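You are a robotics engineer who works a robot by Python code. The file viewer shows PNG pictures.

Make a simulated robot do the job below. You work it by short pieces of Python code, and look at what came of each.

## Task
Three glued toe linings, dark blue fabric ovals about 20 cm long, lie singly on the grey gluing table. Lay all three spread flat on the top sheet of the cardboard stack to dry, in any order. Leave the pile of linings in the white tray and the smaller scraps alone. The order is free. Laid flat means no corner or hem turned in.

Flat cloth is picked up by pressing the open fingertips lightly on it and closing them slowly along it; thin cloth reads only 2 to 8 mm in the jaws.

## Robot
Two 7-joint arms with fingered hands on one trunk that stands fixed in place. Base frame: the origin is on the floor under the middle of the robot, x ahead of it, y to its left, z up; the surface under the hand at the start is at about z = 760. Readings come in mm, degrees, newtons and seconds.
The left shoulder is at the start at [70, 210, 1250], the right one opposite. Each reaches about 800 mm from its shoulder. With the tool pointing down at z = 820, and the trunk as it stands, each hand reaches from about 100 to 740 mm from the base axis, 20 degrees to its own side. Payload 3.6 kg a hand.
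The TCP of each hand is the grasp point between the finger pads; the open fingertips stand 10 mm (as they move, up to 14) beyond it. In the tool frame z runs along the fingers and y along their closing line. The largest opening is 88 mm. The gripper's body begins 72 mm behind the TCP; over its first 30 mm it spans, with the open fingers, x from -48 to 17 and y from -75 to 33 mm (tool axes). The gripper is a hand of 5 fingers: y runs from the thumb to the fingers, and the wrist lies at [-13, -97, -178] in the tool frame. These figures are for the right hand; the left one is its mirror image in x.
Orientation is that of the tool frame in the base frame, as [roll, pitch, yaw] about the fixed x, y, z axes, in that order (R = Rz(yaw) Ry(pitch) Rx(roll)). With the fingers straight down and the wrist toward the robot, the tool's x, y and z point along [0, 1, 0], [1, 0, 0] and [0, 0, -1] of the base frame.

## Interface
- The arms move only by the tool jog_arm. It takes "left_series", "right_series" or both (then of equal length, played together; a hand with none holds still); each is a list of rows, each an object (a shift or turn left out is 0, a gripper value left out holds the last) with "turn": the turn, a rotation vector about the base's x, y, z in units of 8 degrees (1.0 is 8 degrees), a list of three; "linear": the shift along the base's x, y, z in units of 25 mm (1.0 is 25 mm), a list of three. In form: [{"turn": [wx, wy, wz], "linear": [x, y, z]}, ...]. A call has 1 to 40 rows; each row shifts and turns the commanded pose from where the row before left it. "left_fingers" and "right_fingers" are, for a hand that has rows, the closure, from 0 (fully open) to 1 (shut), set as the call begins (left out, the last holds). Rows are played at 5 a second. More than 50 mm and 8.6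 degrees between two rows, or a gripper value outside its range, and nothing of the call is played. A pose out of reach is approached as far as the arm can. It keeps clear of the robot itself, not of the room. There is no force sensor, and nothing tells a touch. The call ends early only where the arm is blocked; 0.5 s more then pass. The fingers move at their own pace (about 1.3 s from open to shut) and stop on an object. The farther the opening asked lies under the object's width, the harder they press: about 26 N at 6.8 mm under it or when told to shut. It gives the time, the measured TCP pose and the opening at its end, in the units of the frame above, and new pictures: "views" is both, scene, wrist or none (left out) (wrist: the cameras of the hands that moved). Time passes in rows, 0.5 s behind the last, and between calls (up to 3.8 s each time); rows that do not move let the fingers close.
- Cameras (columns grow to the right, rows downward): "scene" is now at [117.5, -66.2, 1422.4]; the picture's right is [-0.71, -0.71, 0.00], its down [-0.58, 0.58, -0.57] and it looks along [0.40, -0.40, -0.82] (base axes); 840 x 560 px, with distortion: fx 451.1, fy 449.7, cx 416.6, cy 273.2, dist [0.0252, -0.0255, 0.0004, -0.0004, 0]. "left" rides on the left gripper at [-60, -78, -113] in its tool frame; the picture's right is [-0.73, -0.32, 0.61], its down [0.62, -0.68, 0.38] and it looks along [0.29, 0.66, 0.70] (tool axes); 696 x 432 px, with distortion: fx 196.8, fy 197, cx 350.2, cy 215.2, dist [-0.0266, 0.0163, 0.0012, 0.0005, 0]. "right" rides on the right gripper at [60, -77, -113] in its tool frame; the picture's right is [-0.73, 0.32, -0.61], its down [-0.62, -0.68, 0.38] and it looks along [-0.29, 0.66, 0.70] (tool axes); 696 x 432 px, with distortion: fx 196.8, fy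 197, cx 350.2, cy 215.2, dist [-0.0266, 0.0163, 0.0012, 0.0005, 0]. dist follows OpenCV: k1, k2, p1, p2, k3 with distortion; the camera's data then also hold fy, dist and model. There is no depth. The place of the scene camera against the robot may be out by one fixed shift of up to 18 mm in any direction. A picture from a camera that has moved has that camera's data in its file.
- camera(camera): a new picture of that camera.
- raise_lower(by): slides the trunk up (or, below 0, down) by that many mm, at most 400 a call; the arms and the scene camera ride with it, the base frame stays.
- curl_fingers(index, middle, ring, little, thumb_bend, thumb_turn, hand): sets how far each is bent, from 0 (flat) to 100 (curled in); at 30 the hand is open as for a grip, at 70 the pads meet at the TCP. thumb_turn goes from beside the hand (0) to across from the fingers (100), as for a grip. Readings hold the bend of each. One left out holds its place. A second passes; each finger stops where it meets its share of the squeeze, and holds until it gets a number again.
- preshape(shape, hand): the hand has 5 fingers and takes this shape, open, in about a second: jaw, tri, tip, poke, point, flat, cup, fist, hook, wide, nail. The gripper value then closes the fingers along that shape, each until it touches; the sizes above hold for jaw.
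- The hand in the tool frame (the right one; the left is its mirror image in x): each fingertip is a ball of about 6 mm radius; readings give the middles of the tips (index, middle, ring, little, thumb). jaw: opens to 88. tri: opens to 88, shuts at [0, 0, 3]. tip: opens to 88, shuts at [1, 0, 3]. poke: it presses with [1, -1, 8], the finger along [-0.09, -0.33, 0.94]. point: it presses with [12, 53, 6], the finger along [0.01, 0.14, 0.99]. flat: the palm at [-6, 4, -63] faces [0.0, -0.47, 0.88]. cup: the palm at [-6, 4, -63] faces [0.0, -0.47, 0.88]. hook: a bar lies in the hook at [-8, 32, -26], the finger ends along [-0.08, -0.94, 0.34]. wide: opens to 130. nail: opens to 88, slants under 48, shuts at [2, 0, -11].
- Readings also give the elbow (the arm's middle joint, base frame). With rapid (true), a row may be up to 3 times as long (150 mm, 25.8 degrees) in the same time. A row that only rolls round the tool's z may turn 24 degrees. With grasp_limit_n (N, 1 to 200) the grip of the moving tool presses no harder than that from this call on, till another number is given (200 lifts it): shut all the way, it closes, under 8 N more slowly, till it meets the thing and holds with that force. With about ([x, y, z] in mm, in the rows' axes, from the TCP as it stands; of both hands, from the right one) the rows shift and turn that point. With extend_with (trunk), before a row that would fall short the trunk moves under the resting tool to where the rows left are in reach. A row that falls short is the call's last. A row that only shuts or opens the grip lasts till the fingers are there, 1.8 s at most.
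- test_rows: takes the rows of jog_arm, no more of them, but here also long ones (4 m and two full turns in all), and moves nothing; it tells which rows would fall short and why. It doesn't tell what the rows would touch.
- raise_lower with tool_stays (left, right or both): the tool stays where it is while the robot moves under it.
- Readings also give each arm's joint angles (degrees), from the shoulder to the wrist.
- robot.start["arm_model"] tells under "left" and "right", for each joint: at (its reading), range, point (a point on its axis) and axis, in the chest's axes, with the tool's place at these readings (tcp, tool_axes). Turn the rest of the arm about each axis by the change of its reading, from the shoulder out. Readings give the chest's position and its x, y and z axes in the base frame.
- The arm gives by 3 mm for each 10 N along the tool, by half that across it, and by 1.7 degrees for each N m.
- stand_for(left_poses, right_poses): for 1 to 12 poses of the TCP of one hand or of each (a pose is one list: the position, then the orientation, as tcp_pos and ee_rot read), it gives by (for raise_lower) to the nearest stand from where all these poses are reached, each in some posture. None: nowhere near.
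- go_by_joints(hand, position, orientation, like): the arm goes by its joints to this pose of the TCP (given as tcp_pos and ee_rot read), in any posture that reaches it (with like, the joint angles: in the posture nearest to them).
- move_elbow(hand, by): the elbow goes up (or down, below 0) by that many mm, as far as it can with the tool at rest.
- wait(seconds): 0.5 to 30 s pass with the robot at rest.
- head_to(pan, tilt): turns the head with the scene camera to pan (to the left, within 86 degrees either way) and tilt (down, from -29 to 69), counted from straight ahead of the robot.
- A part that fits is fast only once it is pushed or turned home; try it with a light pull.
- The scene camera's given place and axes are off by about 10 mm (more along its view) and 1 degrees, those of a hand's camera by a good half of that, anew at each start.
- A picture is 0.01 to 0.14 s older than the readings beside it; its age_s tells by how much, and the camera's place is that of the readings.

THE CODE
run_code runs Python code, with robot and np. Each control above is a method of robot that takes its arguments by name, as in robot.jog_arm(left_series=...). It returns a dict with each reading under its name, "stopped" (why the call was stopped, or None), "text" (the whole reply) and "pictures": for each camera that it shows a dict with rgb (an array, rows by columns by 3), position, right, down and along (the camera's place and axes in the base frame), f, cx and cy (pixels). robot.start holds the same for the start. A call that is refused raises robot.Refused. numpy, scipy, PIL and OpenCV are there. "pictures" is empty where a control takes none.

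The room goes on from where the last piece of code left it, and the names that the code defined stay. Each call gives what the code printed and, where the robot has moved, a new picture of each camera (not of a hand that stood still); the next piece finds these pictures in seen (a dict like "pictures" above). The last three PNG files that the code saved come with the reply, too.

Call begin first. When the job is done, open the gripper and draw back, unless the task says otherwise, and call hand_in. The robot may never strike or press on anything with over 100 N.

Request:
begin()

```text
The code runs in /workdir/runs/start0.
t: 0.0
left_tcp_pos: [567.8, -31.7, 1116.2]
left_ee_rot: [-179.9, -0.1, 90.1]
left_width: 87.9
left_shape: jaw
left_bend: [30.0, 30.0, 30.0, 30.0, 30.0, 97.0]
left_fingertips: [[-5.5, 49.3, 2.1], [9.3, 49.8, 2.6], [23.3, 50.2, -0.7], [35.9, 48.7, -16.4], [-0.3, -50.3, 1.0]]
left_joint angles: [99.0, 14.3, -93.2, 90.9, 62.3, -80.9, 79.6]
left_elbow: [374.0, 256.9, 1295.0]
right_tcp_pos: [359.4, -442.4, 1079.1]
right_ee_rot: [-180.0, -0.1, 90.0]
right_width: 87.6
right_shape: jaw
right_bend: [30.0, 30.0, 30.0, 30.0, 30.0, 97.0]
right_fingertips: [[5.6, 48.8, 1.6], [-8.8, 49.6, 2.3], [-23.1, 50.2, -0.3], [-35.7, 47.6, -16.3], [0.4, -50.9, 1.2]]
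right_joint angles: [1.9, 144.3, -46.1, 129.6, 66.8, 5.3, 57.7]
right_elbow: [80.9, -407.7, 1486.7]
trunk travel left (down, up): [-786.0, 154.0]
chest position: [3.0, -0.5, 1250.8]
chest axes: [[1.0, 0.0, -0.0024], [0.0, 1.0, 0.0013], [0.0024, -0.0013, 1.0]]
head pan, tilt: [-45.1, 55.1]
at 0 s; pictures: scene, right, left
```

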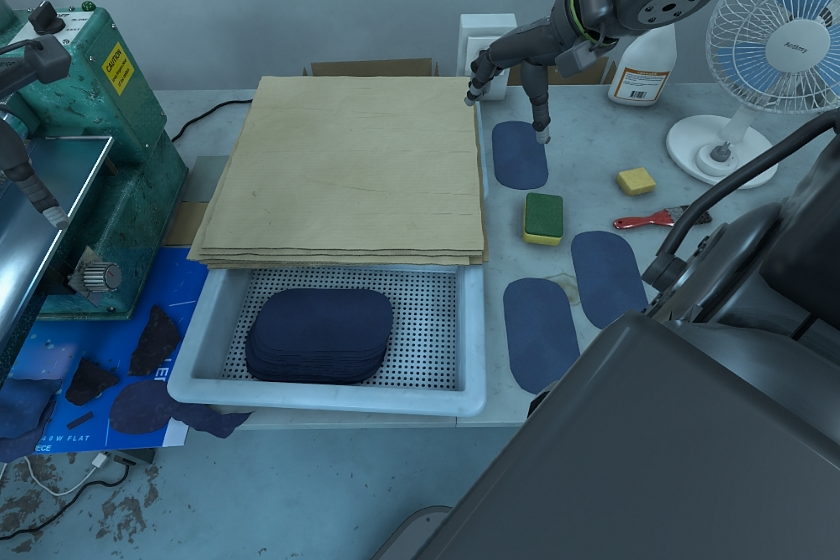

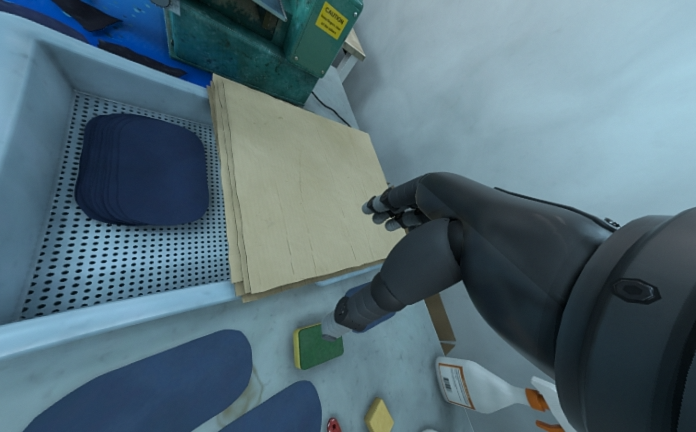

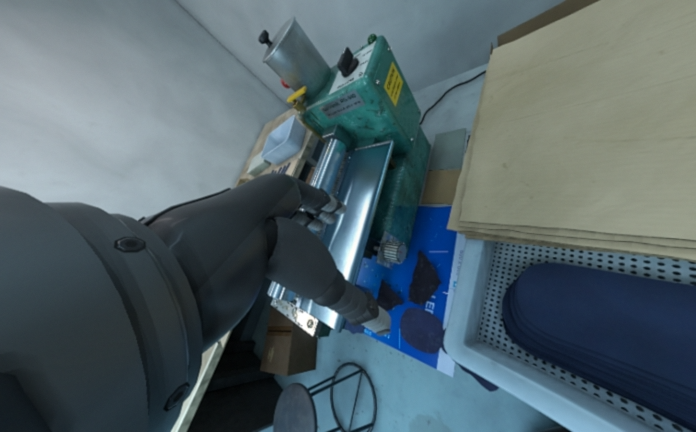

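```python
import json
print(robot.start.keys())
for k,v in robot.start['pictures'].items():
    print(k,{a:(b if a!='rgb' else b.shape) for a,b in v.items()})
print(json.dumps(robot.start['arm_model'],default=str))
print([m for m in dir(robot) if not m.startswith('_')])
from PIL import Image
im=Image.fromarray(robot.start['pictures']['scene']['rgb'])
im.crop((420,60,760,420)).resize((1020,1080),Image.LANCZOS).save('a.png')
```

```text
dict_keys(['stopped', 'text', 't', 'left_tcp_pos', 'left_ee_rot', 'left_width', 'left_shape', 'left_bend', 'left_fingertips', 'left_joint angles', 'left_elbow', 'right_tcp_pos', 'right_ee_rot', 'right_width', 'right_shape', 'right_bend', 'right_fingertips', 'right_joint angles', 'right_elbow', 'trunk travel left (down, up)', 'chest position', 'chest axes', 'head pan, tilt', 'pictures', 'arm_model'])
scene {'position': array([ 117.5,  -66.2, 1422.4]), 'right': array([-7.080e-01, -7.062e-01,  7.000e-04]), 'down': array([-0.5808,  0.5817, -0.5694]), 'along': array([ 0.4017, -0.4036, -0.822 ]), 'f': 451.1, 'cx': 416.6, 'cy': 273.2, 'fy': 449.7, 'dist': array([ 0.0252, -0.0255,  0.0004, -0.0004,  0.    ]), 'model': 'radial', 'age_s': 0.017, 'rgb': (560, 840, 3)}
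right {'position': array([ 280. , -383.8, 1192.7]), 'right': array([ 0.3227, -0.7262,  0.6071]), 'down': array([-0.6811, -0.6235, -0.3839]), 'along': array([ 0.6572, -0.2896, -0.6958]), 'f': 196.8, 'cx': 350.2, 'cy': 215.2, 'fy': 197.0, 'dist': array([-0.0266,  0.0163,  0.0012,  0.0005,  0.    ]), 'model': 'radial', 'age_s': 0.035, 'rgb': (432, 696, 3)}
left {'position': array([ 490.2,  -91.7, 1229.8]), 'right': array([-0.3233, -0.7261, -0.6069]), 'down': array([-0.6834,  0.6228, -0.3811]), 'along': array([ 0.6546,  0.2915, -0.6976]), 'f': 196.8, 'cx': 350.2, 'cy': 215.2, 'fy': 197.0, 'dist': array([-0.0266,  0.0163,  0.0012,  0.0005,  0.    ]), 'model': 'radial', 'age_s': 0.017, 'rgb': (432, 696, 3)}
{"left": {"at": [99.01, 14.32, -93.17, 90.88, 62.35, -80.95, 79.64], "range": [[-66.0, 170.0], [-23.0, 147.0], [-147.0, 147.0], [2.0, 144.0], [-164.0, 164.0], [-81.0, 81.0], [-172.0, 172.0]], "point": [[67.1, 144.0, 0.1], [67.1, 212.0, 0.0], [155.1, 234.7, 14.2], [367.9, 259.7, 46.7], [418.0, 176.0, 49.7], [465.1, -16.3, 46.4], [498.4, -16.3, 2.6]], "axis": [[0.0, -1.0, 0.0013], [-0.1589, 0.0013, 0.9873], [-0.9566, -0.2475, -0.1536], [0.1452, 0.0522, -0.988], [-0.2379, 0.9712, 0.0163], [-0.7833, -0.1819, -0.5944], [-0.6046, 0.0005, 0.7966]], "slides": [false, false, false, false, false, false, false], "tcp": [562.6, -29.1, -131.0], "tool_axes": [[-0.0013, 1.0, -0.0016], [1.0, 0.0013, 0.0034], [0.0034, -0.0016, -1.0]]}, "right": {"at": [1.88, 144.3, -46.13, 129.62, 66.8, 5.31, 57.68], "range": [[-66.0, 170.0], [-23.0, 147.0], [-147.0, 147.0], [2.0, 144.0], [-164.0, 164.0], [-81.0, 81.0], [-172.0, 172.0]], "point": [[67.1, -140.7, 0.5], [67.1, -208.6, 0.6], [64.4, -262.2, 75.3], [78.9, -404.3, 238.3], [143.9, -435.7, 172.5], [255.4, -451.5, 9.6], [288.7, -451.6, -34.2]], "axis":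 [[0.0, -1.0, 0.0013], [-0.9994, 0.0, -0.0351], [-0.0285, -0.5825, 0.8124], [0.7062, 0.5634, 0.4287], [0.5631, -0.0799, -0.8225], [0.6727, -0.5339, 0.5123], [0.6051, -0.0016, -0.7962]], "slides": [false, false, false, false, false, false, false], "tcp": [353.0, -439.3, -167.8], "tool_axes": [[0.0003, 1.0, -0.0018], [1.0, -0.0003, 0.0041], [0.0041, -0.0018, -1.0]]}}
['Refused', 'start']
at 0 s; pictures: a.png
```

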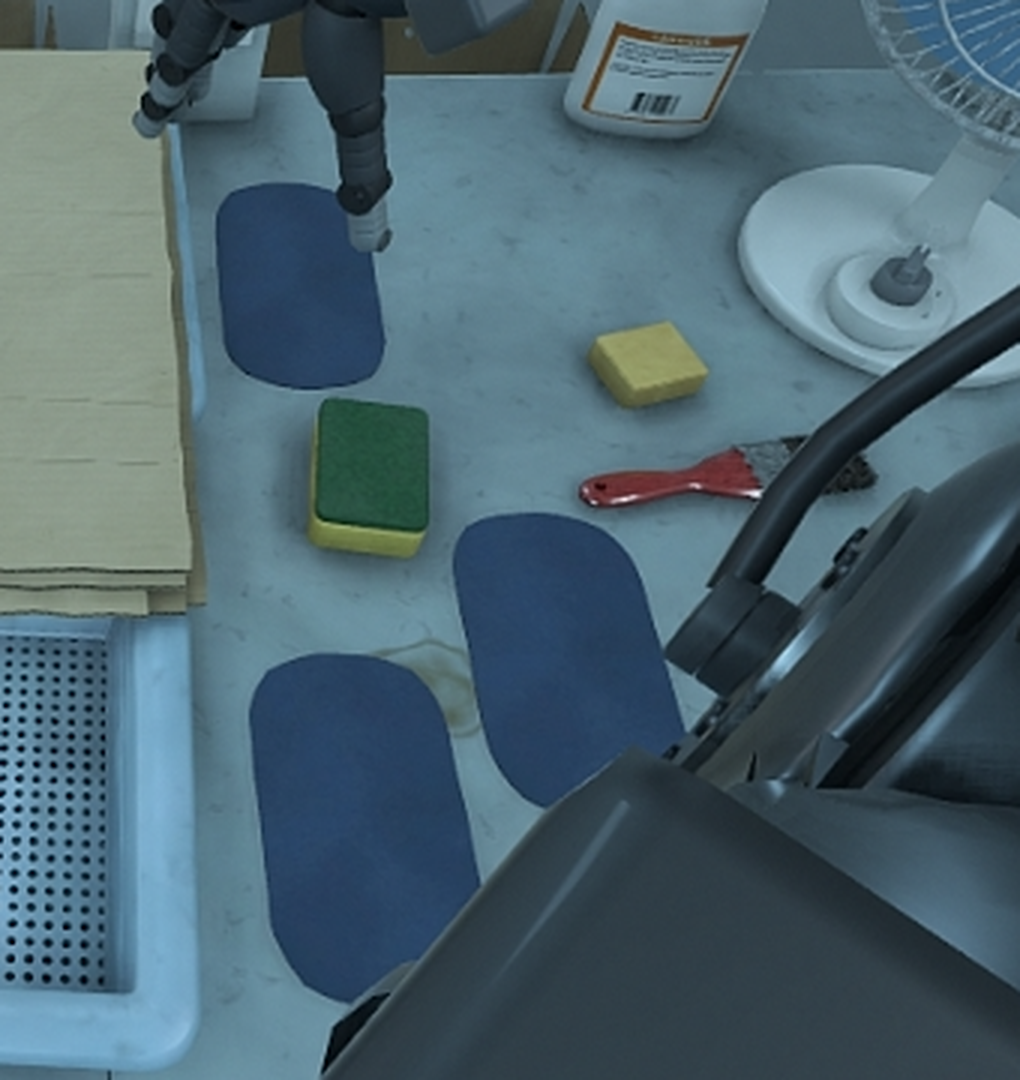

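```python
import cv2
from scipy.spatial.transform import Rotation as Rot
np.set_printoptions(precision=1,suppress=True,linewidth=150)
def KD(c): return np.array([[c['f'],0,c['cx']],[0,c.get('fy',c['f']),c['cy']],[0,0,1.]]),np.array(c['dist'],float)
def CR(c): return np.array([c['right'],c['down'],c['along']],float)
def ray(c,uv):
    K,D=KD(c); p=cv2.undistortPoints(np.array(uv,float).reshape(-1,1,2),K,D).reshape(-1,2)
    d=np.c_[p,np.ones(len(p))]@CR(c); return d/np.linalg.norm(d,axis=1)[:,None]
def bp(c,uv,z):
    d=ray(c,uv); o=np.array(c['position'],float); return o+d*((z-o[2])/d[:,2])[:,None]
def proj(c,P):
    K,D=KD(c); q=(np.array(P,float).reshape(-1,3)-c['position'])@CR(c).T
    x=q[:,0]/q[:,2];y=q[:,1]/q[:,2];r=x*x+y*y
    s=1+D[0]*r+D[1]*r*r
    xd=x*s+2*D[2]*x*y+D[3]*(r+2*x*x); yd=y*s+D[2]*(r+2*y*y)+2*D[3]*x*y
    out=np.c_[K[0,0]*xd+K[0,2],K[1,1]*yd+K[1,2]]
    out[(q[:,2]<=0)|(r>(5 if c['f']<300 else 1.6))]=-1e4
    return out
def tri(cs,uvs):
    A=np.zeros((3,3));b=np.zeros(3);L=[]
    for c,uv in zip(cs,uvs):
        d=ray(c,[uv])[0];M=np.eye(3)-np.outer(d,d);A+=M;b+=M@c['position'];L.append((M,c['position']))
    p=np.linalg.solve(A,b); return p,[round(float(np.linalg.norm(M@(p-o))),1) for M,o in L]
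# table frame: u to the right along the table's edge, v away from the robot
U=np.array([-1,-1,0])/2**.5; V=np.array([1,-1,0])/2**.5
def T(u,v,z=0): return u*U+v*V+np.array([0,0,z])
def toT(P): P=np.array(P,float); return np.stack([P@U,P@V,P[...,2]],-1)
def ortho(c,z,ur=(-450,550),vr=(150,950),s=1.0,grid=50):
    us=np.arange(ur[0],ur[1],1/s);vs=np.arange(vr[1],vr[0],-1/s)
    uu,vv=np.meshgrid(us,vs)
    P=uu.reshape(-1,1)*U+vv.reshape(-1,1)*V+np.array([0,0,z])
    q=proj(c,P).astype(np.float32)
    im=cv2.remap(np.ascontiguousarray(c['rgb']),q[:,0].reshape(uu.shape),q[:,1].reshape(uu.shape),cv2.INTER_CUBIC)
    if grid:
        ov=im.copy()
        for u in range(int(np.ceil(ur[0]/grid))*grid,ur[1],grid):
            x=int((u-ur[0])*s);cv2.line(ov,(x,0),(x,im.shape[0]),(255,255,0),1);cv2.putText(im,str(u),(x+2,12),0,.4,(255,0,0),1);cv2.putText(ov,str(u),(x+2,12),0,.4,(255,0,0),1)
        for v in range(int(np.ceil(vr[0]/grid))*grid,vr[1],grid):
            y=int((vr[1]-v)*s);cv2.line(ov,(0,y),(im.shape[1],y),(255,255,0),1);cv2.putText(im,str(v),(2,y-2),0,.4,(255,0,0),1);cv2.putText(ov,str(v),(2,y-2),0,.4,(255,0,0),1)
        im=cv2.addWeighted(im,.75,ov,.25,0)
    return im
def save(im,n): Image.fromarray(im).save(n)
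S0=robot.start['pictures']
sc,rc,lc=S0['scene'],S0['right'],S0['left']
for n,cs,uv in [('card near left',[sc,rc,lc],[(200,248),(213,74),(459,221)]),('card near right',[sc,rc],[(483,250),(251,294)]),('card far left',[sc,rc,lc],[(262,76),(368,134),(493,47)]),
 ('sponge far left',[sc,rc],[(527,193),(338,323)]),('sponge near left',[sc,rc],[(525,232),(299,329)]),('yellow',[sc,rc],[(637,178),(380,416)]),('brush hole',[sc,rc],[(620,222),(333,425)])]:
    p,e=tri(cs,uv);print(n,p,toT(p),e)
save(ortho(sc,760),'a.png');save(ortho(rc,760),'b.png')
```

```text
card near left [ 641.1 -127.4  875.9] [-363.2  543.4  875.9] [9.8, 10.3, 4.8]
card near right [ 337.9 -428.8  888. ] [ 64.2 542.1 888. ] [0.4, 0.4]
card far left [ 958.1 -453.7  864.2] [-356.7  998.4  864.2] [18.3, 8.0, 10.4]
sponge far left [ 367.  -577.5  880.6] [148.9 667.9 880.6] [0.3, 0.3]
sponge near left [ 334.1 -534.3  845. ] [141.6 614.  845. ] [3.3, 3.3]
yellow [ 275.7 -787.3  823.9] [361.8 751.6 823.9] [15.1, 15.1]
brush hole [ 241.4 -680.9  819.8] [310.8 652.1 819.8] [10.0, 10.0]
at 0 s; pictures: a.png, b.png
```

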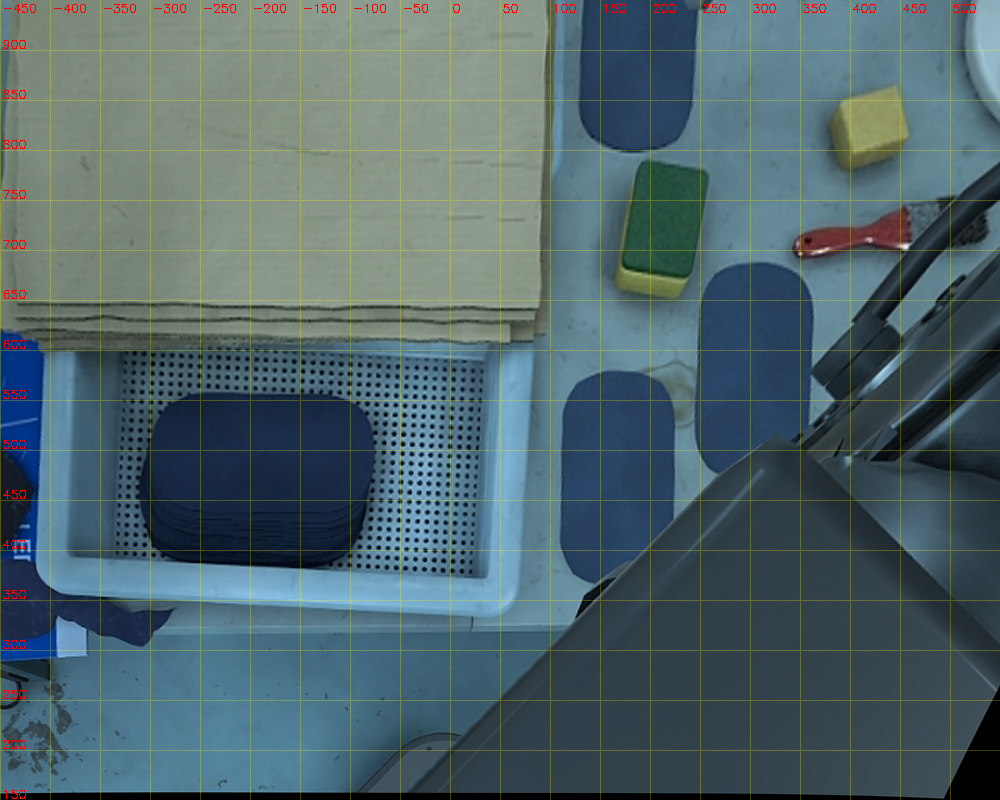

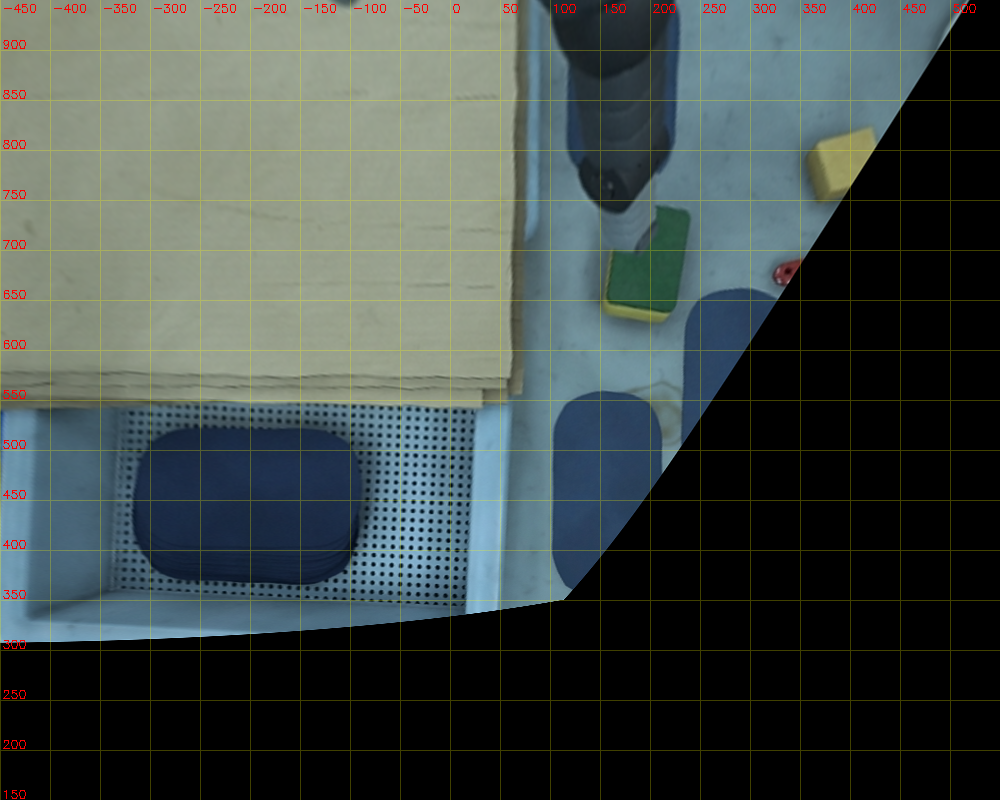

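```python
st=dict(robot.start)
def upd(r):
    global st
    st.update({k:v for k,v in r.items() if k!='pictures'}); return r
def Rof(rpy): return Rot.from_euler('xyz',rpy,degrees=True)
def down(yaw): return Rof([180,0,yaw])
def cur(h='right'): return np.array(st[h+'_tcp_pos'],float),Rof(st[h+'_ee_rot'])
cmd={h:cur(h) for h in ('left','right')}
def rows_to(p0,R0,p1,R1,step=30,ang=6,nmin=1):
    dp=np.array(p1,float)-p0; w=(R1*R0.inv()).as_rotvec(degrees=True)
    n=max(nmin,int(np.ceil(np.linalg.norm(dp)/step)),int(np.ceil(np.linalg.norm(w)/ang)))
    return [{'linear':(dp/n/25).tolist(),'turn':(w/n/8).tolist()} for _ in range(n)]
def show(h='right'):
    p,R=cur(h)
    print(f"t={st['t']:.1f} {h} T={toT(p)} err={p-cmd[h][0]} rot={np.array(st[h+'_ee_rot'])} w={st[h+'_width']} q={np.array(st[h+'_joint angles'])} elbowT={toT(st[h+'_elbow'])} stop={st['stopped']}")
def path(wps,h='right',step=30,ang=6,views='none',fingers=None,quiet=False,**kw):
    p,R=cmd[h];rows=[]
    for p1,R1 in wps:
        if R1 is None:R1=R
        rows+=rows_to(p,R,p1,R1,step,ang);p,R=np.array(p1,float),R1
    r=None
    for i in range(0,len(rows),40):
        a={h+'_series':rows[i:i+40],'views':views if i+40>=len(rows) else 'none'}
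        if fingers is not None:a[h+'_fingers']=fingers
        r=upd(robot.jog_arm(**a,**kw))
        if r['stopped']:
            print('STOPPED',r['stopped']);cmd[h]=cur(h);show(h);return r
    cmd[h]=(p,R)
    if not quiet:show(h)
    return r
def go(p,R=None,**kw): return path([(p,R)],**kw)
def test(wps,h='right'):
    p,R=cmd[h];rows=[]
    for p1,R1 in wps:
        rows+=rows_to(p,R,p1,R1,2000,180);p,R=np.array(p1,float),R1
    print(robot.test_rows(**{h+'_series':rows})['text'])
test([(T(160,420,1000),down(45)),(T(160,420,770),down(45)),(T(160,420,1080),down(45)),(T(-270,780,1080),down(45)),(T(-270,600,880),down(45))])
for P,y in [(T(160,420,770),45),(T(290,520,770),45),(T(175,820,770),45),(T(175,880,770),45),(T(-280,780,1080),45),(T(-280,780,1080),90),(T(-280,620,880),45)]:
    print(toT(P),y,robot.stand_for(right_poses=[list(P)+[180,0,y]])['text'])
```

```text
right hand would fall short: row 1, 2, 3, 4, 5 (row 1: joint 4 at its end (1 is at the shoulder); short by 124.0 mm and 29.0 degrees; another posture of the arm reaches the last pose; with extend_with the robot looks for a place from which the rows are in reach)
right fingertips at the last pose, as now bent (base frame): [[651.0, -263.0, 879.0], [642.0, -274.0, 878.0], [632.0, -284.0, 881.0], [621.0, -291.0, 897.0], [577.0, -197.0, 880.0]]
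[160. 420. 770.] 45 by: 0.0
[290. 520. 770.] 45 by: 0.0
[175. 820. 770.] 45 by: -300.0
[175. 880. 770.] 45 by: None
[-280.  780. 1080.] 45 by: None
[-280.  780. 1080.] 90 by: None
[-280.  620.  880.] 45 by: -200.0
at 0 s; pictures: scene
```

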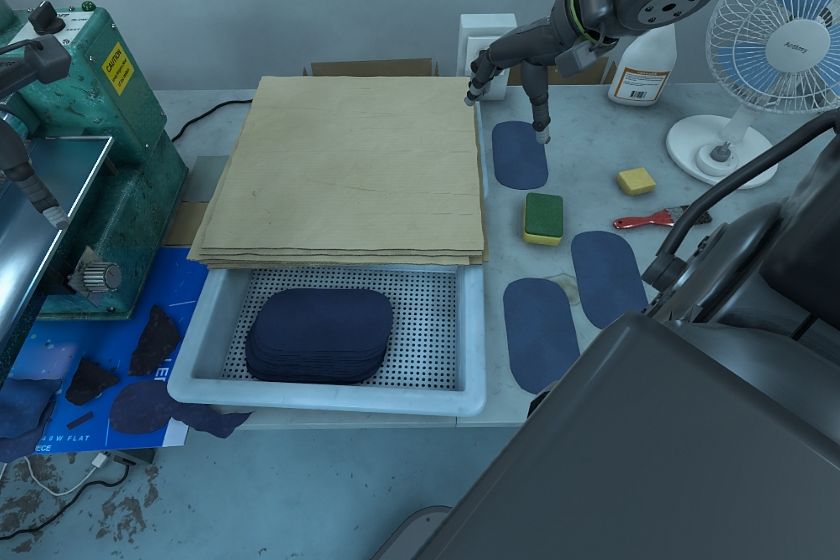

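```python
from scipy.optimize import least_squares
AM=robot.start['arm_model']
def fk(q,h='right',dz=0,pts=False):
    m=AM[h];R=np.eye(3);t=np.zeros(3);P=[]
    for i in range(7):
        a=np.array(m['axis'][i]);a/=np.linalg.norm(a);p=np.array(m['point'][i])
        P.append(R@p+t)
        Ri=Rot.from_rotvec(a*np.radians(q[i]-m['at'][i])).as_matrix()
        t=R@(p-Ri@p)+t;R=R@Ri
    C=np.array(robot.start['chest axes']).T;c=np.array(robot.start['chest position'])+[0,0,dz]
    pos=C@(R@np.array(m['tcp'])+t)+c;Rt=C@R@np.array(m['tool_axes']).T
    if pts:return pos,Rt,np.array([C@p+c for p in P])
    return pos,Rt
def ik(P,R,q0,h='right',dz=0,margin=3,w=0.02):
    rg=np.array(AM[h]['range']);lo=rg[:,0]+margin;hi=rg[:,1]-margin
    def f(q):
        p,Rt=fk(q,h,dz);return np.r_[p-P,3*(Rot.from_matrix(Rt)*R.inv()).as_rotvec(degrees=True),w*(q-q0)]
    s=least_squares(f,np.clip(q0,lo+.1,hi-.1),bounds=(lo,hi),max_nfev=60)
    return s.x,np.linalg.norm(s.fun[:6])
p,Rt,pts=fk(st['right_joint angles'],pts=True);print(p,pts, np.linalg.norm(np.diff(pts,axis=0),axis=1))
rng=np.random.default_rng(0)
rg=np.array(AM['right']['range'])
def sols(P,R,dz=0,n=12,h='right'):
    out=[];rg=np.array(AM[h]['range'])
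    for i in range(n):
        q,e=ik(P,R,rng.uniform(rg[:,0],rg[:,1]),h,dz,w=0.001)
        if e<2: out.append(q)
    return out
for nm,P in [('A',T(160,420,770)),('B',T(290,520,770)),('Cn',T(175,800,770))]:
  for dz in (0,-200):
    print(nm,dz)
    for q in sols(P,down(45),dz,8): print('  ',q,toT(fk(q,dz=dz,pts=True)[2][3]))
```

```text
[ 355.9 -439.6 1081.8] [[  70.1 -141.2 1251. ]
 [  70.1 -209.1 1251. ]
 [  67.6 -262.8 1325.6]
 [  82.4 -405.1 1488.4]
 [ 147.3 -436.4 1422.5]
 [ 258.6 -452.  1259.4]
 [ 291.8 -452.1 1215.5]] [ 67.9  92.  216.7  97.7 198.   55. ]
A 0
   [  46.1   82.2 -132.   123.1  159.8   69.   -28.4] [ 288.5  432.9 1193.2]
   [ 50.5 -16.4 136.7 123.1  13.8 -78.  -97.3] [-103.3  303.7 1043.6]
   [ 46.6 -20.  132.5 123.1  15.2 -76.6 -91.9] [-103.9  279.7 1033.5]
A -200
B 0
   [-56.4  29.7  35.6  99.8  30.5 -30.8  32.7] [ 359.   172.8 1088.6]
   [  61.7   96.2 -144.    99.9  -35.6  -36.8  162.6] [ 333.   396.6 1237.7]
   [ -21.     1.5   67.4   99.9 -146.    58.2  156.3] [193.5 151.8 961.5]
   [  61.7   29.3  144.    99.9  -17.6  -75.3 -120.4] [  61.2  467.5 1107.4]
   [-15.9  -0.3  72.2  99.9  32.2 -61.3 -29.2] [170.2 162.1 953.4]
B -200
   [151.2  45.1 102.9 126.5 126.6  47.6  25.1] [ 195.1  436.3 1219.8]
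   [-63.   24.6  69.3 126.5  52.7 -62.8  21.1] [371.4 140.  920.5]
   [ -63.    24.6   69.3  126.5 -127.3   62.8 -158.9] [371.4 139.9 920.5]
   [ 13.7 131.9 -92.  126.5 -37.4 -25.  169. ] [ 304.7  341.3 1228.8]
   [ 112.6   35.8  111.1  126.5  -50.2  -73.  -132.3] [  85.5  494.8 1130.7]
Cn 0
   [ 44.6  57.1 -91.5  25.2 113.  -15.4   8.9] [ 174.8  462.9 1114.5]
   [ 31.7  37.   43.7  25.1  10.6 -36.2 -16.1] [ 141.2  438.5 1063.9]
   [ 41.7  57.  -81.8  25.2 103.9 -17.   10.8] [ 177.1  460.4 1111. ]
   [ 58.2  38.5 144.   25.2 107.3  24.2 125.9] [ 113.5  471.  1109.9]
   [  39.8   56.8  -75.1   25.2  -81.8   18.1 -168.4] [ 178.3  458.7 1108.5]
   [ 58.   38.3 143.1  25.2 108.2  24.4 126. ] [ 113.1  470.7 1109.4]
Cn -200
   [100.1  27.3 121.5  69.8 107.3  39.1 109.3] [  29.5  496.2 1081.6]
   [ 107.1   86.7 -129.3   69.8 -106.4   38.3 -138.2] [ 282.9  444.1 1045.1]
   [ 59.4  87.3 -78.   69.8  71.  -40.8  40.6] [ 285.8  441.4 1034.4]
   [ 78.2  20.   97.9  69.8 129.6  59.  123.4] [ -0.5 482.8 989.8]
   [ 119.1   85.9 -142.9   69.8   74.8  -37.2   42.4] [ 281.3  445.3 1049.9]
   [-44.6 117.5 -15.1  69.8 114.7 -12.4  37.5] [ 212.   473.4 1127.5]
   [ 84.5  21.2 104.7  69.8 -56.6 -53.9 -61.2] [   1.5  488.  1017. ]
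   [-43.8 116.1 -13.7  69.8 110.2 -13.8  40. ] [ 217.6  471.8 1124.6]
at 0 s; pictures: none, as the robot has not moved
```

```python
views=[('s0',S0['scene']),('r0',S0['right']),('l0',S0['left'])]
r=upd(robot.raise_lower(by=150));print(r['text'])
cmd={h:cur(h) for h in ('left','right')}
def cam(n):
    r=robot.camera(camera=n);return r['pictures'][n]
views.append(('s1',cam('scene')));views.append(('r1',cam('right')))
test([(T(160,480,1050),down(60)),(T(160,420,950),down(45)),(T(160,420,770),down(45))])
```

```text
t: 2.6
left_tcp_pos: [569.0, -32.5, 1265.0]
left_ee_rot: [-179.8, -0.1, 90.1]
left_width: 87.9
left_shape: jaw
left_bend: [30.0, 30.0, 30.0, 30.0, 30.0, 97.0]
left_fingertips: [[-5.5, 49.3, 2.1], [9.3, 49.8, 2.6], [23.3, 50.2, -0.7], [35.9, 48.7, -16.4], [-0.3, -50.3, 1.0]]
left_joint angles: [99.2, 14.3, -93.2, 90.7, 62.6, -81.0, 79.4]
left_elbow: [368.9, 256.2, 1445.1]
right_tcp_pos: [359.5, -443.4, 1228.9]
right_ee_rot: [-179.9, -0.1, 90.0]
right_width: 87.6
right_shape: jaw
right_bend: [30.0, 30.0, 30.0, 30.0, 30.0, 97.0]
right_fingertips: [[5.6, 48.8, 1.6], [-8.8, 49.6, 2.3], [-23.1, 50.2, -0.3], [-35.7, 47.6, -16.3], [0.4, -50.9, 1.2]]
right_joint angles: [1.4, 145.0, -46.1, 129.6, 66.8, 6.0, 58.1]
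right_elbow: [83.6, -406.7, 1635.9]
trunk travel left (down, up): [-936.0, 4.0]
chest position: [3.8, -1.4, 1398.2]
chest axes: [[1.0, 0.0, -0.0026], [0.0, 1.0, 0.0012], [0.0026, -0.0012, 1.0]]
head pan, tilt: [-45.1, 55.1]
every row is in reach
right fingertips at the last pose, as now bent (base frame): [[219.0, -439.0, 769.0], [210.0, -449.0, 768.0], [200.0, -459.0, 771.0], [190.0, -467.0, 787.0], [146.0, -372.0, 770.0]]
at 3 s; pictures: scene, right, left
```

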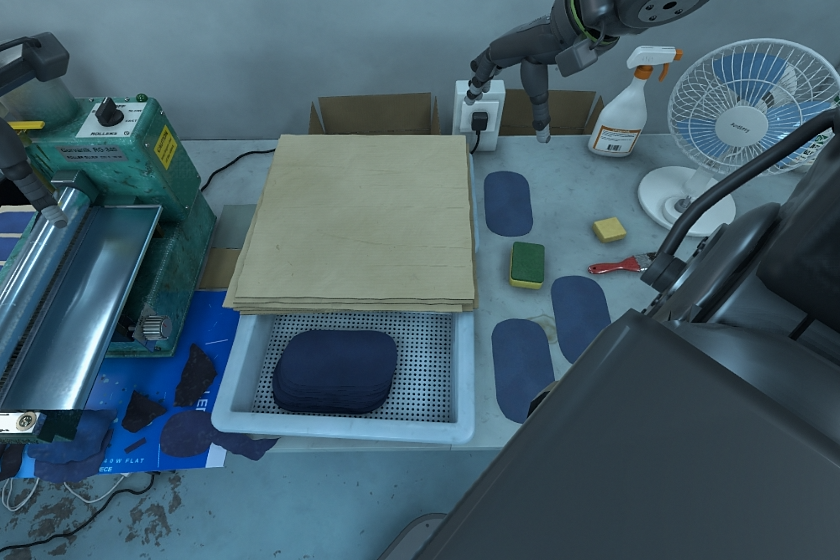

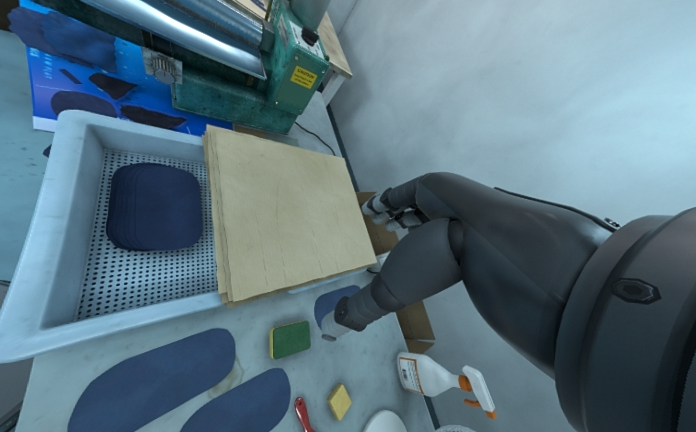

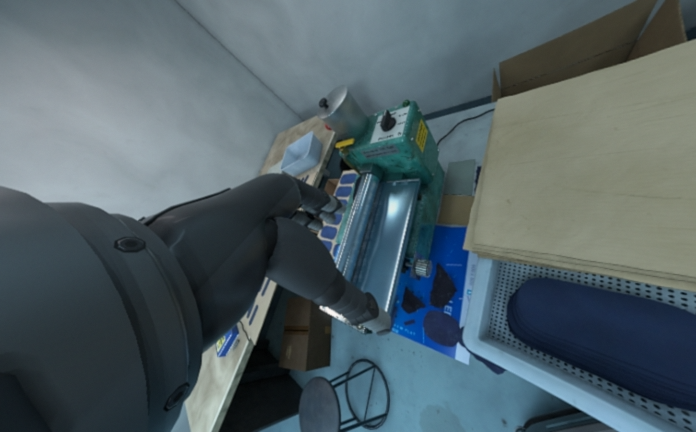

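```python
r=go(T(160,480,1050),down(60),views='both');views.append(('r2',r['pictures']['right']));views.append(('s2',r['pictures']['scene']))
r=go(T(170,420,950),down(45),views='both');views.append(('r3',r['pictures']['right']));views.append(('s3',r['pictures']['scene']))
save(views[-4][1]['rgb'],'a.png')
```

```text
t=5.5 right T=[ 161.6  475.7 1050.9] err=[-4.2  1.8  0.9] rot=[-179.9   -0.1   60.2] w=87.7 q=[  65.7  120.6 -121.7  138.1   -1.   -39.3   99.2] elbowT=[ 386.4  302.4 1437.1] stop=None
t=6.9 right T=[170.  415.9 953.2] err=[-2.9  2.9  3.2] rot=[180.    0.   45.2] w=87.7 q=[  61.8   90.8 -146.1  130.   -22.4  -68.   146.5] elbowT=[ 315.1  415.1 1372.8] stop=None
at 7 s; pictures: scene, right, a.png
```

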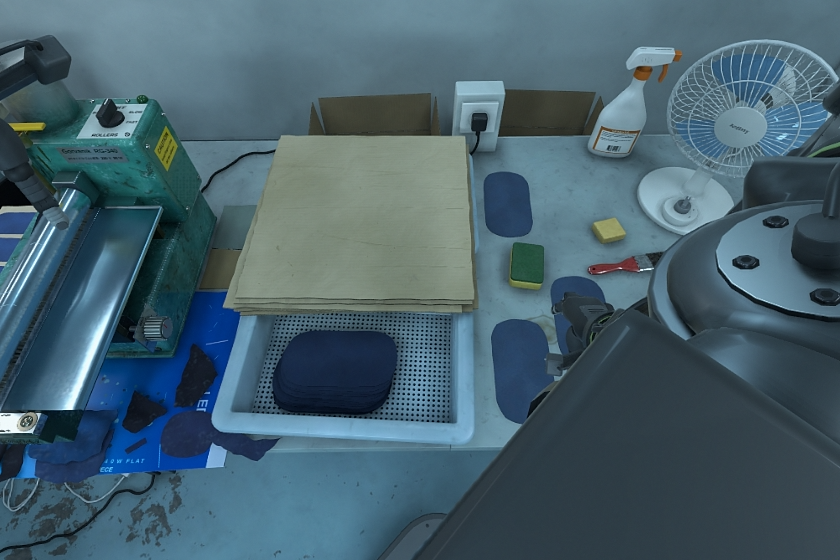

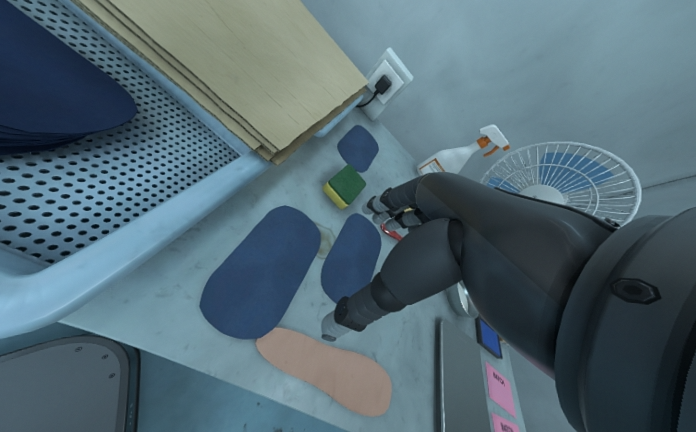

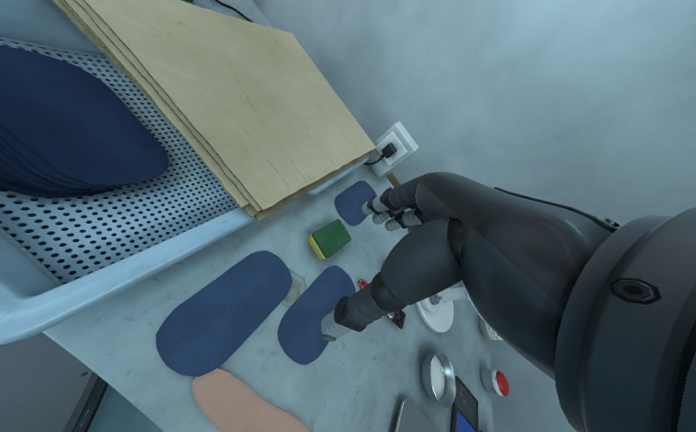

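```python
views.append(('r3b',cam('right')))
VW=dict(views)
for k,c in views:print(k,toT(c['position']),c['age_s'])
ims=[ortho(VW[k],760,(0,450),(280,1020),1.0) for k in ('r1','r2','r3b')]
save(np.hstack(ims),'a.png')
ims=[ortho(VW[k],860,(-420,120),(480,1020),0.9) for k in ('s0','s1','r1','r2')]
save(np.vstack([np.hstack(ims[:2]),np.hstack(ims[2:])]),'b.png')
```

```text
s0 [ -36.3  129.9 1422.4] 0.017
r0 [  73.4  469.4 1192.7] 0.035
l0 [-281.8  411.5 1229.8] 0.017
s1 [ -36.8  130.5 1570.4] 0.035
r1 [  72.5  469.  1342.3] 0.02
r2 [ 124.9  385.5 1164.9] 0.028
s2 [ -35.6  129.8 1570.5] 0.043
r3 [ 110.6  340.7 1065.9] 0.023
s3 [ -35.9  130.  1572.8] 0.039
r3b [ 110.6  340.7 1065.9] 0.023
at 7 s; pictures: a.png, b.png
```

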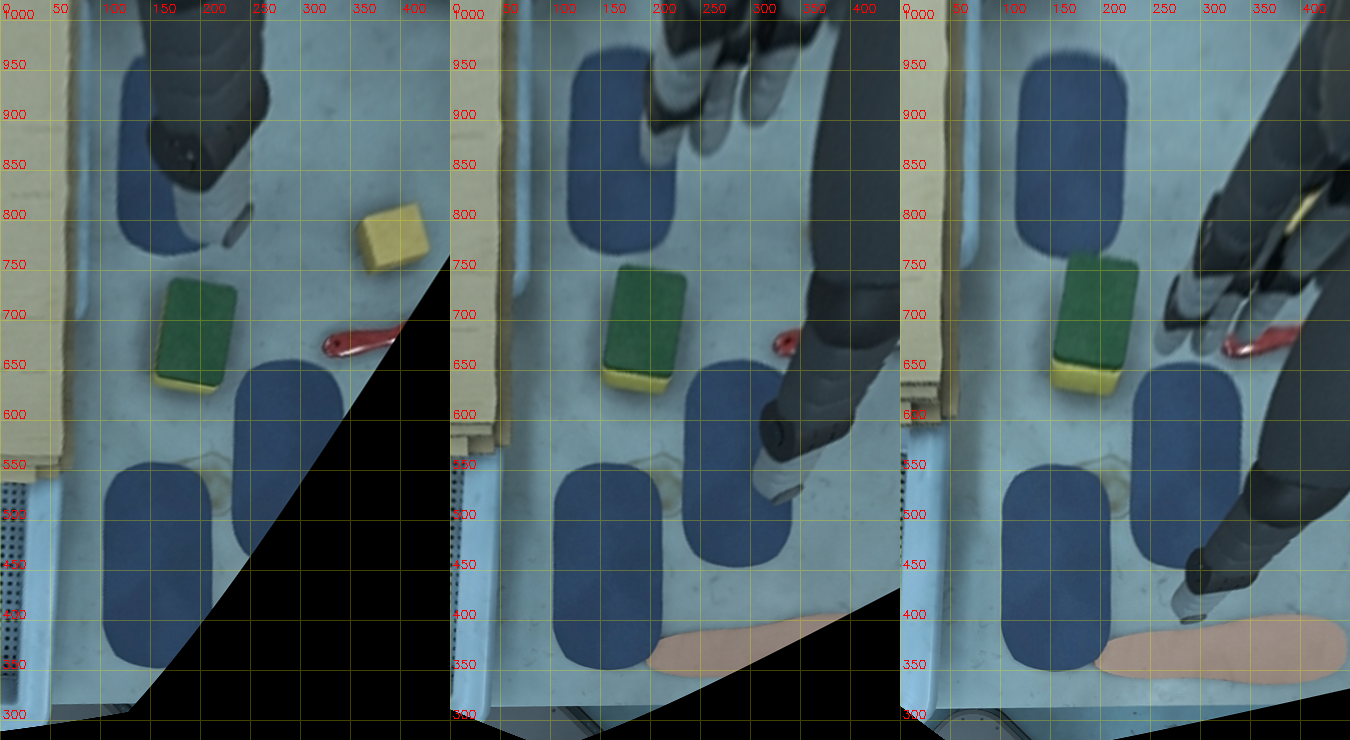

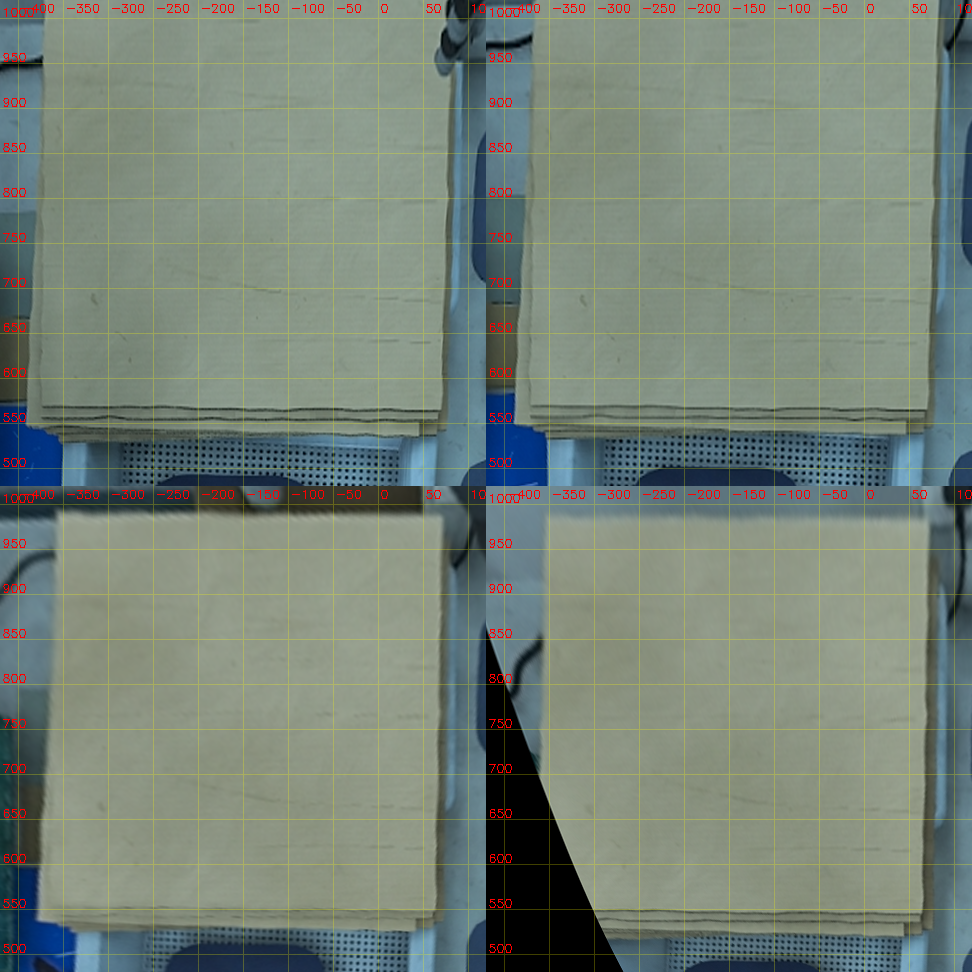

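```python
r=upd(robot.wait(seconds=1));show()
r=go(T(155,400,830),down(45),views='wrist',step=20);views.append(('r4',r['pictures']['right']))
r=upd(robot.wait(seconds=1));show();print(r['text'])
c=cam('right');views.append(('r4b',c))
save(ortho(c,760,(60,360),(300,600),3,grid=25),'a.png')
```

```text
t=7.9 right T=[169.9 416.1 953.2] err=[-2.7  2.8  3.2] rot=[-179.8    0.1   45.2] w=87.7 q=[  61.9   90.9 -146.   130.1  -22.1  -67.8  146.2] elbowT=[ 317.6  416.1 1375.4] stop=None
t=9.9 right T=[156.8 394.3 832.9] err=[-5.3  2.7  2.9] rot=[-179.8    0.1   45.2] w=87.7 q=[  22.9   66.5 -114.8  105.9  -21.9  -70.5  157.9] elbowT=[ 257.6  421.6 1261.2] stop=None
t=10.9 right T=[156.1 394.9 832. ] err=[-4.3  2.8  2. ] rot=[-179.8    0.1   45.2] w=87.7 q=[  22.9   66.4 -114.9  105.7  -21.9  -70.4  158. ] elbowT=[ 257.6  421.6 1261.2] stop=None
t: 10.9
left_tcp_pos: [567.8, -31.5, 1265.9]
left_ee_rot: [-179.9, -0.1, 90.1]
left_width: 87.9
left_shape: jaw
left_bend: [30.0, 30.0, 30.0, 30.0, 30.0, 97.0]
left_fingertips: [[-5.5, 49.3, 2.1], [9.3, 49.8, 2.6], [23.3, 50.2, -0.7], [35.9, 48.7, -16.4], [-0.3, -50.3, 1.0]]
left_joint angles: [99.1, 14.2, -93.2, 90.7, 62.5, -80.9, 79.5]
left_elbow: [371.9, 258.6, 1445.6]
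right_tcp_pos: [168.9, -389.6, 832.0]
right_ee_rot: [-179.8, 0.1, 45.2]
right_width: 87.7
right_shape: jaw
right_bend: [30.0, 30.0, 30.0, 30.0, 30.0, 97.0]
right_fingertips: [[5.6, 48.8, 1.6], [-8.8, 49.6, 2.3], [-23.1, 50.2, -0.3], [-35.7, 47.6, -16.3], [0.4, -50.9, 1.2]]
right_joint angles: [22.9, 66.4, -114.9, 105.7, -21.9, -70.4, 158.0]
right_elbow: [116.0, -480.3, 1261.2]
trunk travel left (down, up): [-936.0, 4.0]
chest position: [3.6, -2.0, 1400.9]
chest axes: [[1.0, 0.0, -0.0021], [0.0, 1.0, 0.0014], [0.0021, -0.0014, 1.0]]
head pan, tilt: [-45.1, 55.1]
at 11 s; pictures: scene, right, a.png
```

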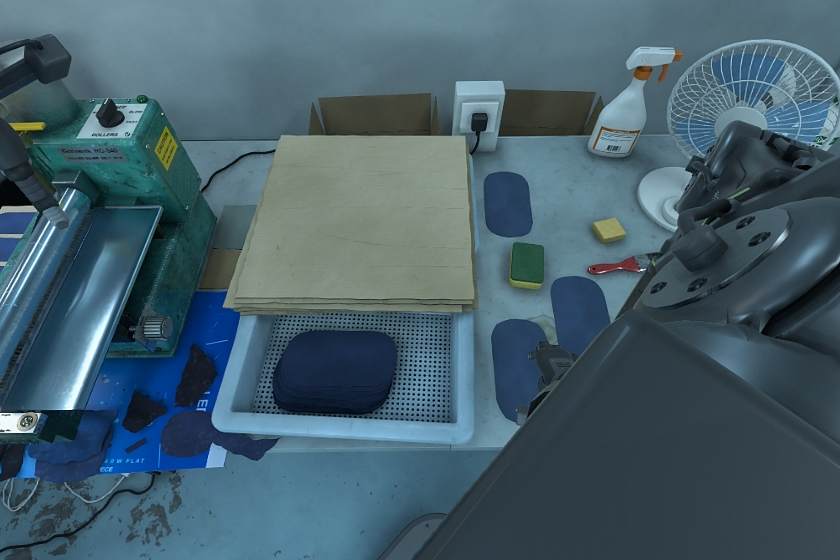

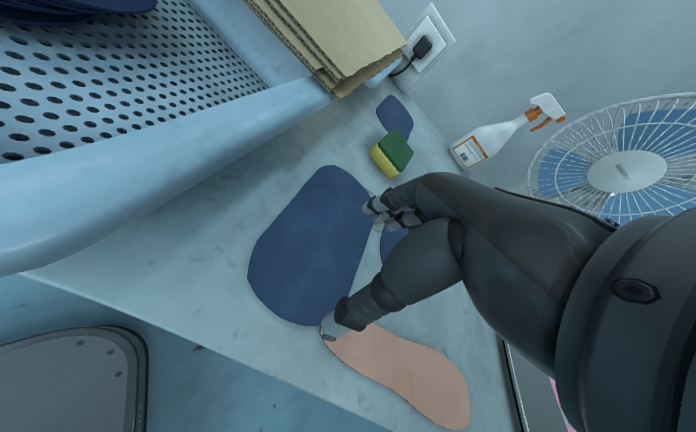

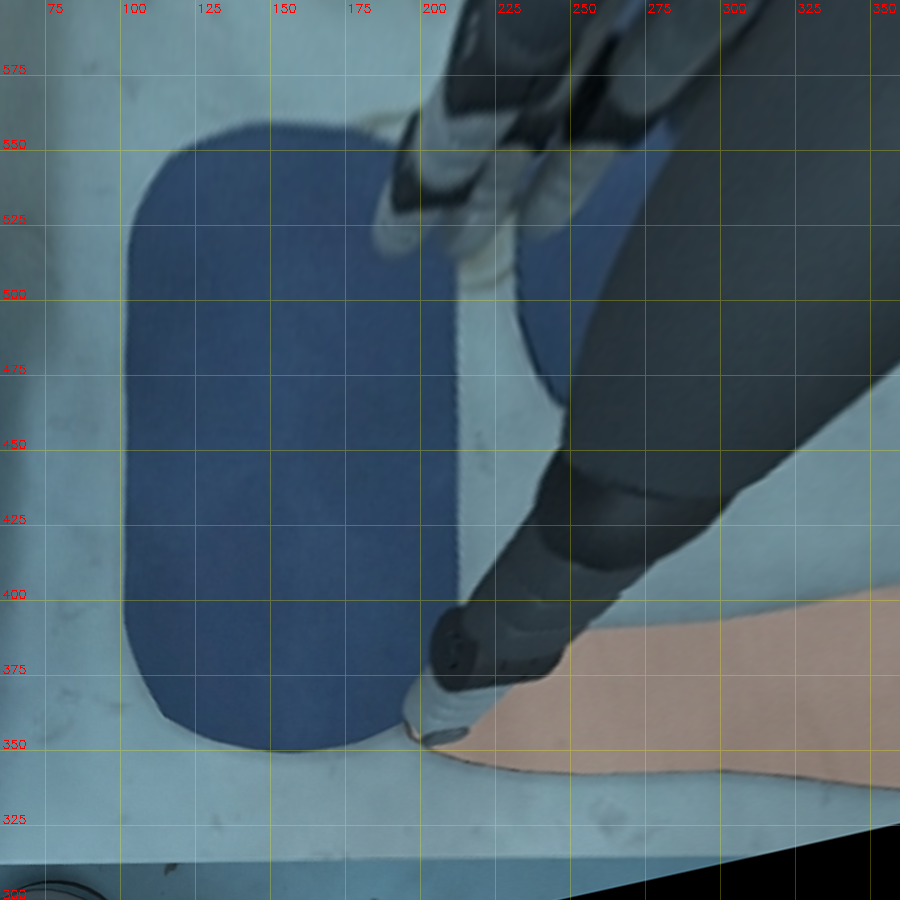

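```python
VW=dict(views)
save(np.hstack([ortho(VW[k],760,(150,260),(320,430),6,grid=0) for k in ('r2','r3b')]),'a.png')
def blue(im):
    f=im.astype(float);return (f[...,2]-f[...,0]>0.36*f[...,2])&(f[...,2]-f[...,1]>0.2*f[...,2])&(f[...,2]>45)
def blobs(c,z,ur,vr,s=2):
    im=ortho(c,z,ur,vr,s,grid=0);m=blue(cv2.GaussianBlur(im,(0,0),1.5)).astype(np.uint8)
    n,lab,stt,cen=cv2.connectedComponentsWithStats(m);out=[]
    for i in range(1,n):
        x,y,w,h,a=stt[i]
        if a>1500*s*s: out.append(np.array([ur[0]+x/s,ur[0]+(x+w)/s,vr[1]-(y+h)/s,vr[1]-y/s,a/s/s/100]))
    return out
for z in (755,760,765):
    print(z)
    for k in ('r1','r2','r3b','r4b'):
        print(' ',k,*blobs(VW[k],z,(80,360),(300,1020)))
```

```text
755
  r1 [117.5 203.  768.5 966.   81.9] [233.5 346.5 464.5 661.5 141.7] [103.  213.5 351.  558.5 196.5]
  r2 [117.  226.  770.5 979.  167.9] [234.  344.  454.  663.  172.5] [102.5 213.5 350.  559.  208.1]
  r3b [115.5 228.  770.  977.5 201.7] [232.5 344.5 453.5 662.  195.1] [101.  212.  349.  558.5 209.6]
  r4b [117.  232.5 780.5 993.5 192.7] [236.  291.5 469.5 569.   20.9] [102.  216.  350.  564.5 212.8]
760
  r1 [117.5 201.5 765.5 962.   80.6] [232.  343.5 464.  660.  139.3] [103.  212.5 352.  557.5 193.2]
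  r2 [117.  225.  765.5 972.  164. ] [232.5 341.5 453.5 659.5 168.3] [103.  212.5 350.5 556.5 203.1]
  r3b [115.5 226.  763.  967.  195.3] [230.5 341.  452.  657.  188.9] [101.  210.5 349.  555.  202.9]
  r4b [116.5 229.  768.5 976.  182.7] [232.5 286.  465.5 562.5  19.8] [101.5 213.  349.  558.  201.7]
765
  r1 [117.  200.5 763.5 957.5  79.1] [230.5 341.5 464.5 658.5 137. ] [102.5 211.  353.  557.  189.9]
  r2 [117.5 224.  761.  964.5 159.8] [231.  338.5 452.5 656.  164.2] [103.  211.  350.5 554.5 198.1]
  r3b [115.5 224.  756.5 957.  189. ] [228.5 337.  450.  651.5 182.8] [101.  209.  349.  551.5 196.2]
  r4b [116.  225.  756.  958.  172.9] [228.5 281.  462.  556.   18.7] [101.5 209.5 348.5 551.5 190.9]
at 11 s; pictures: a.png
```

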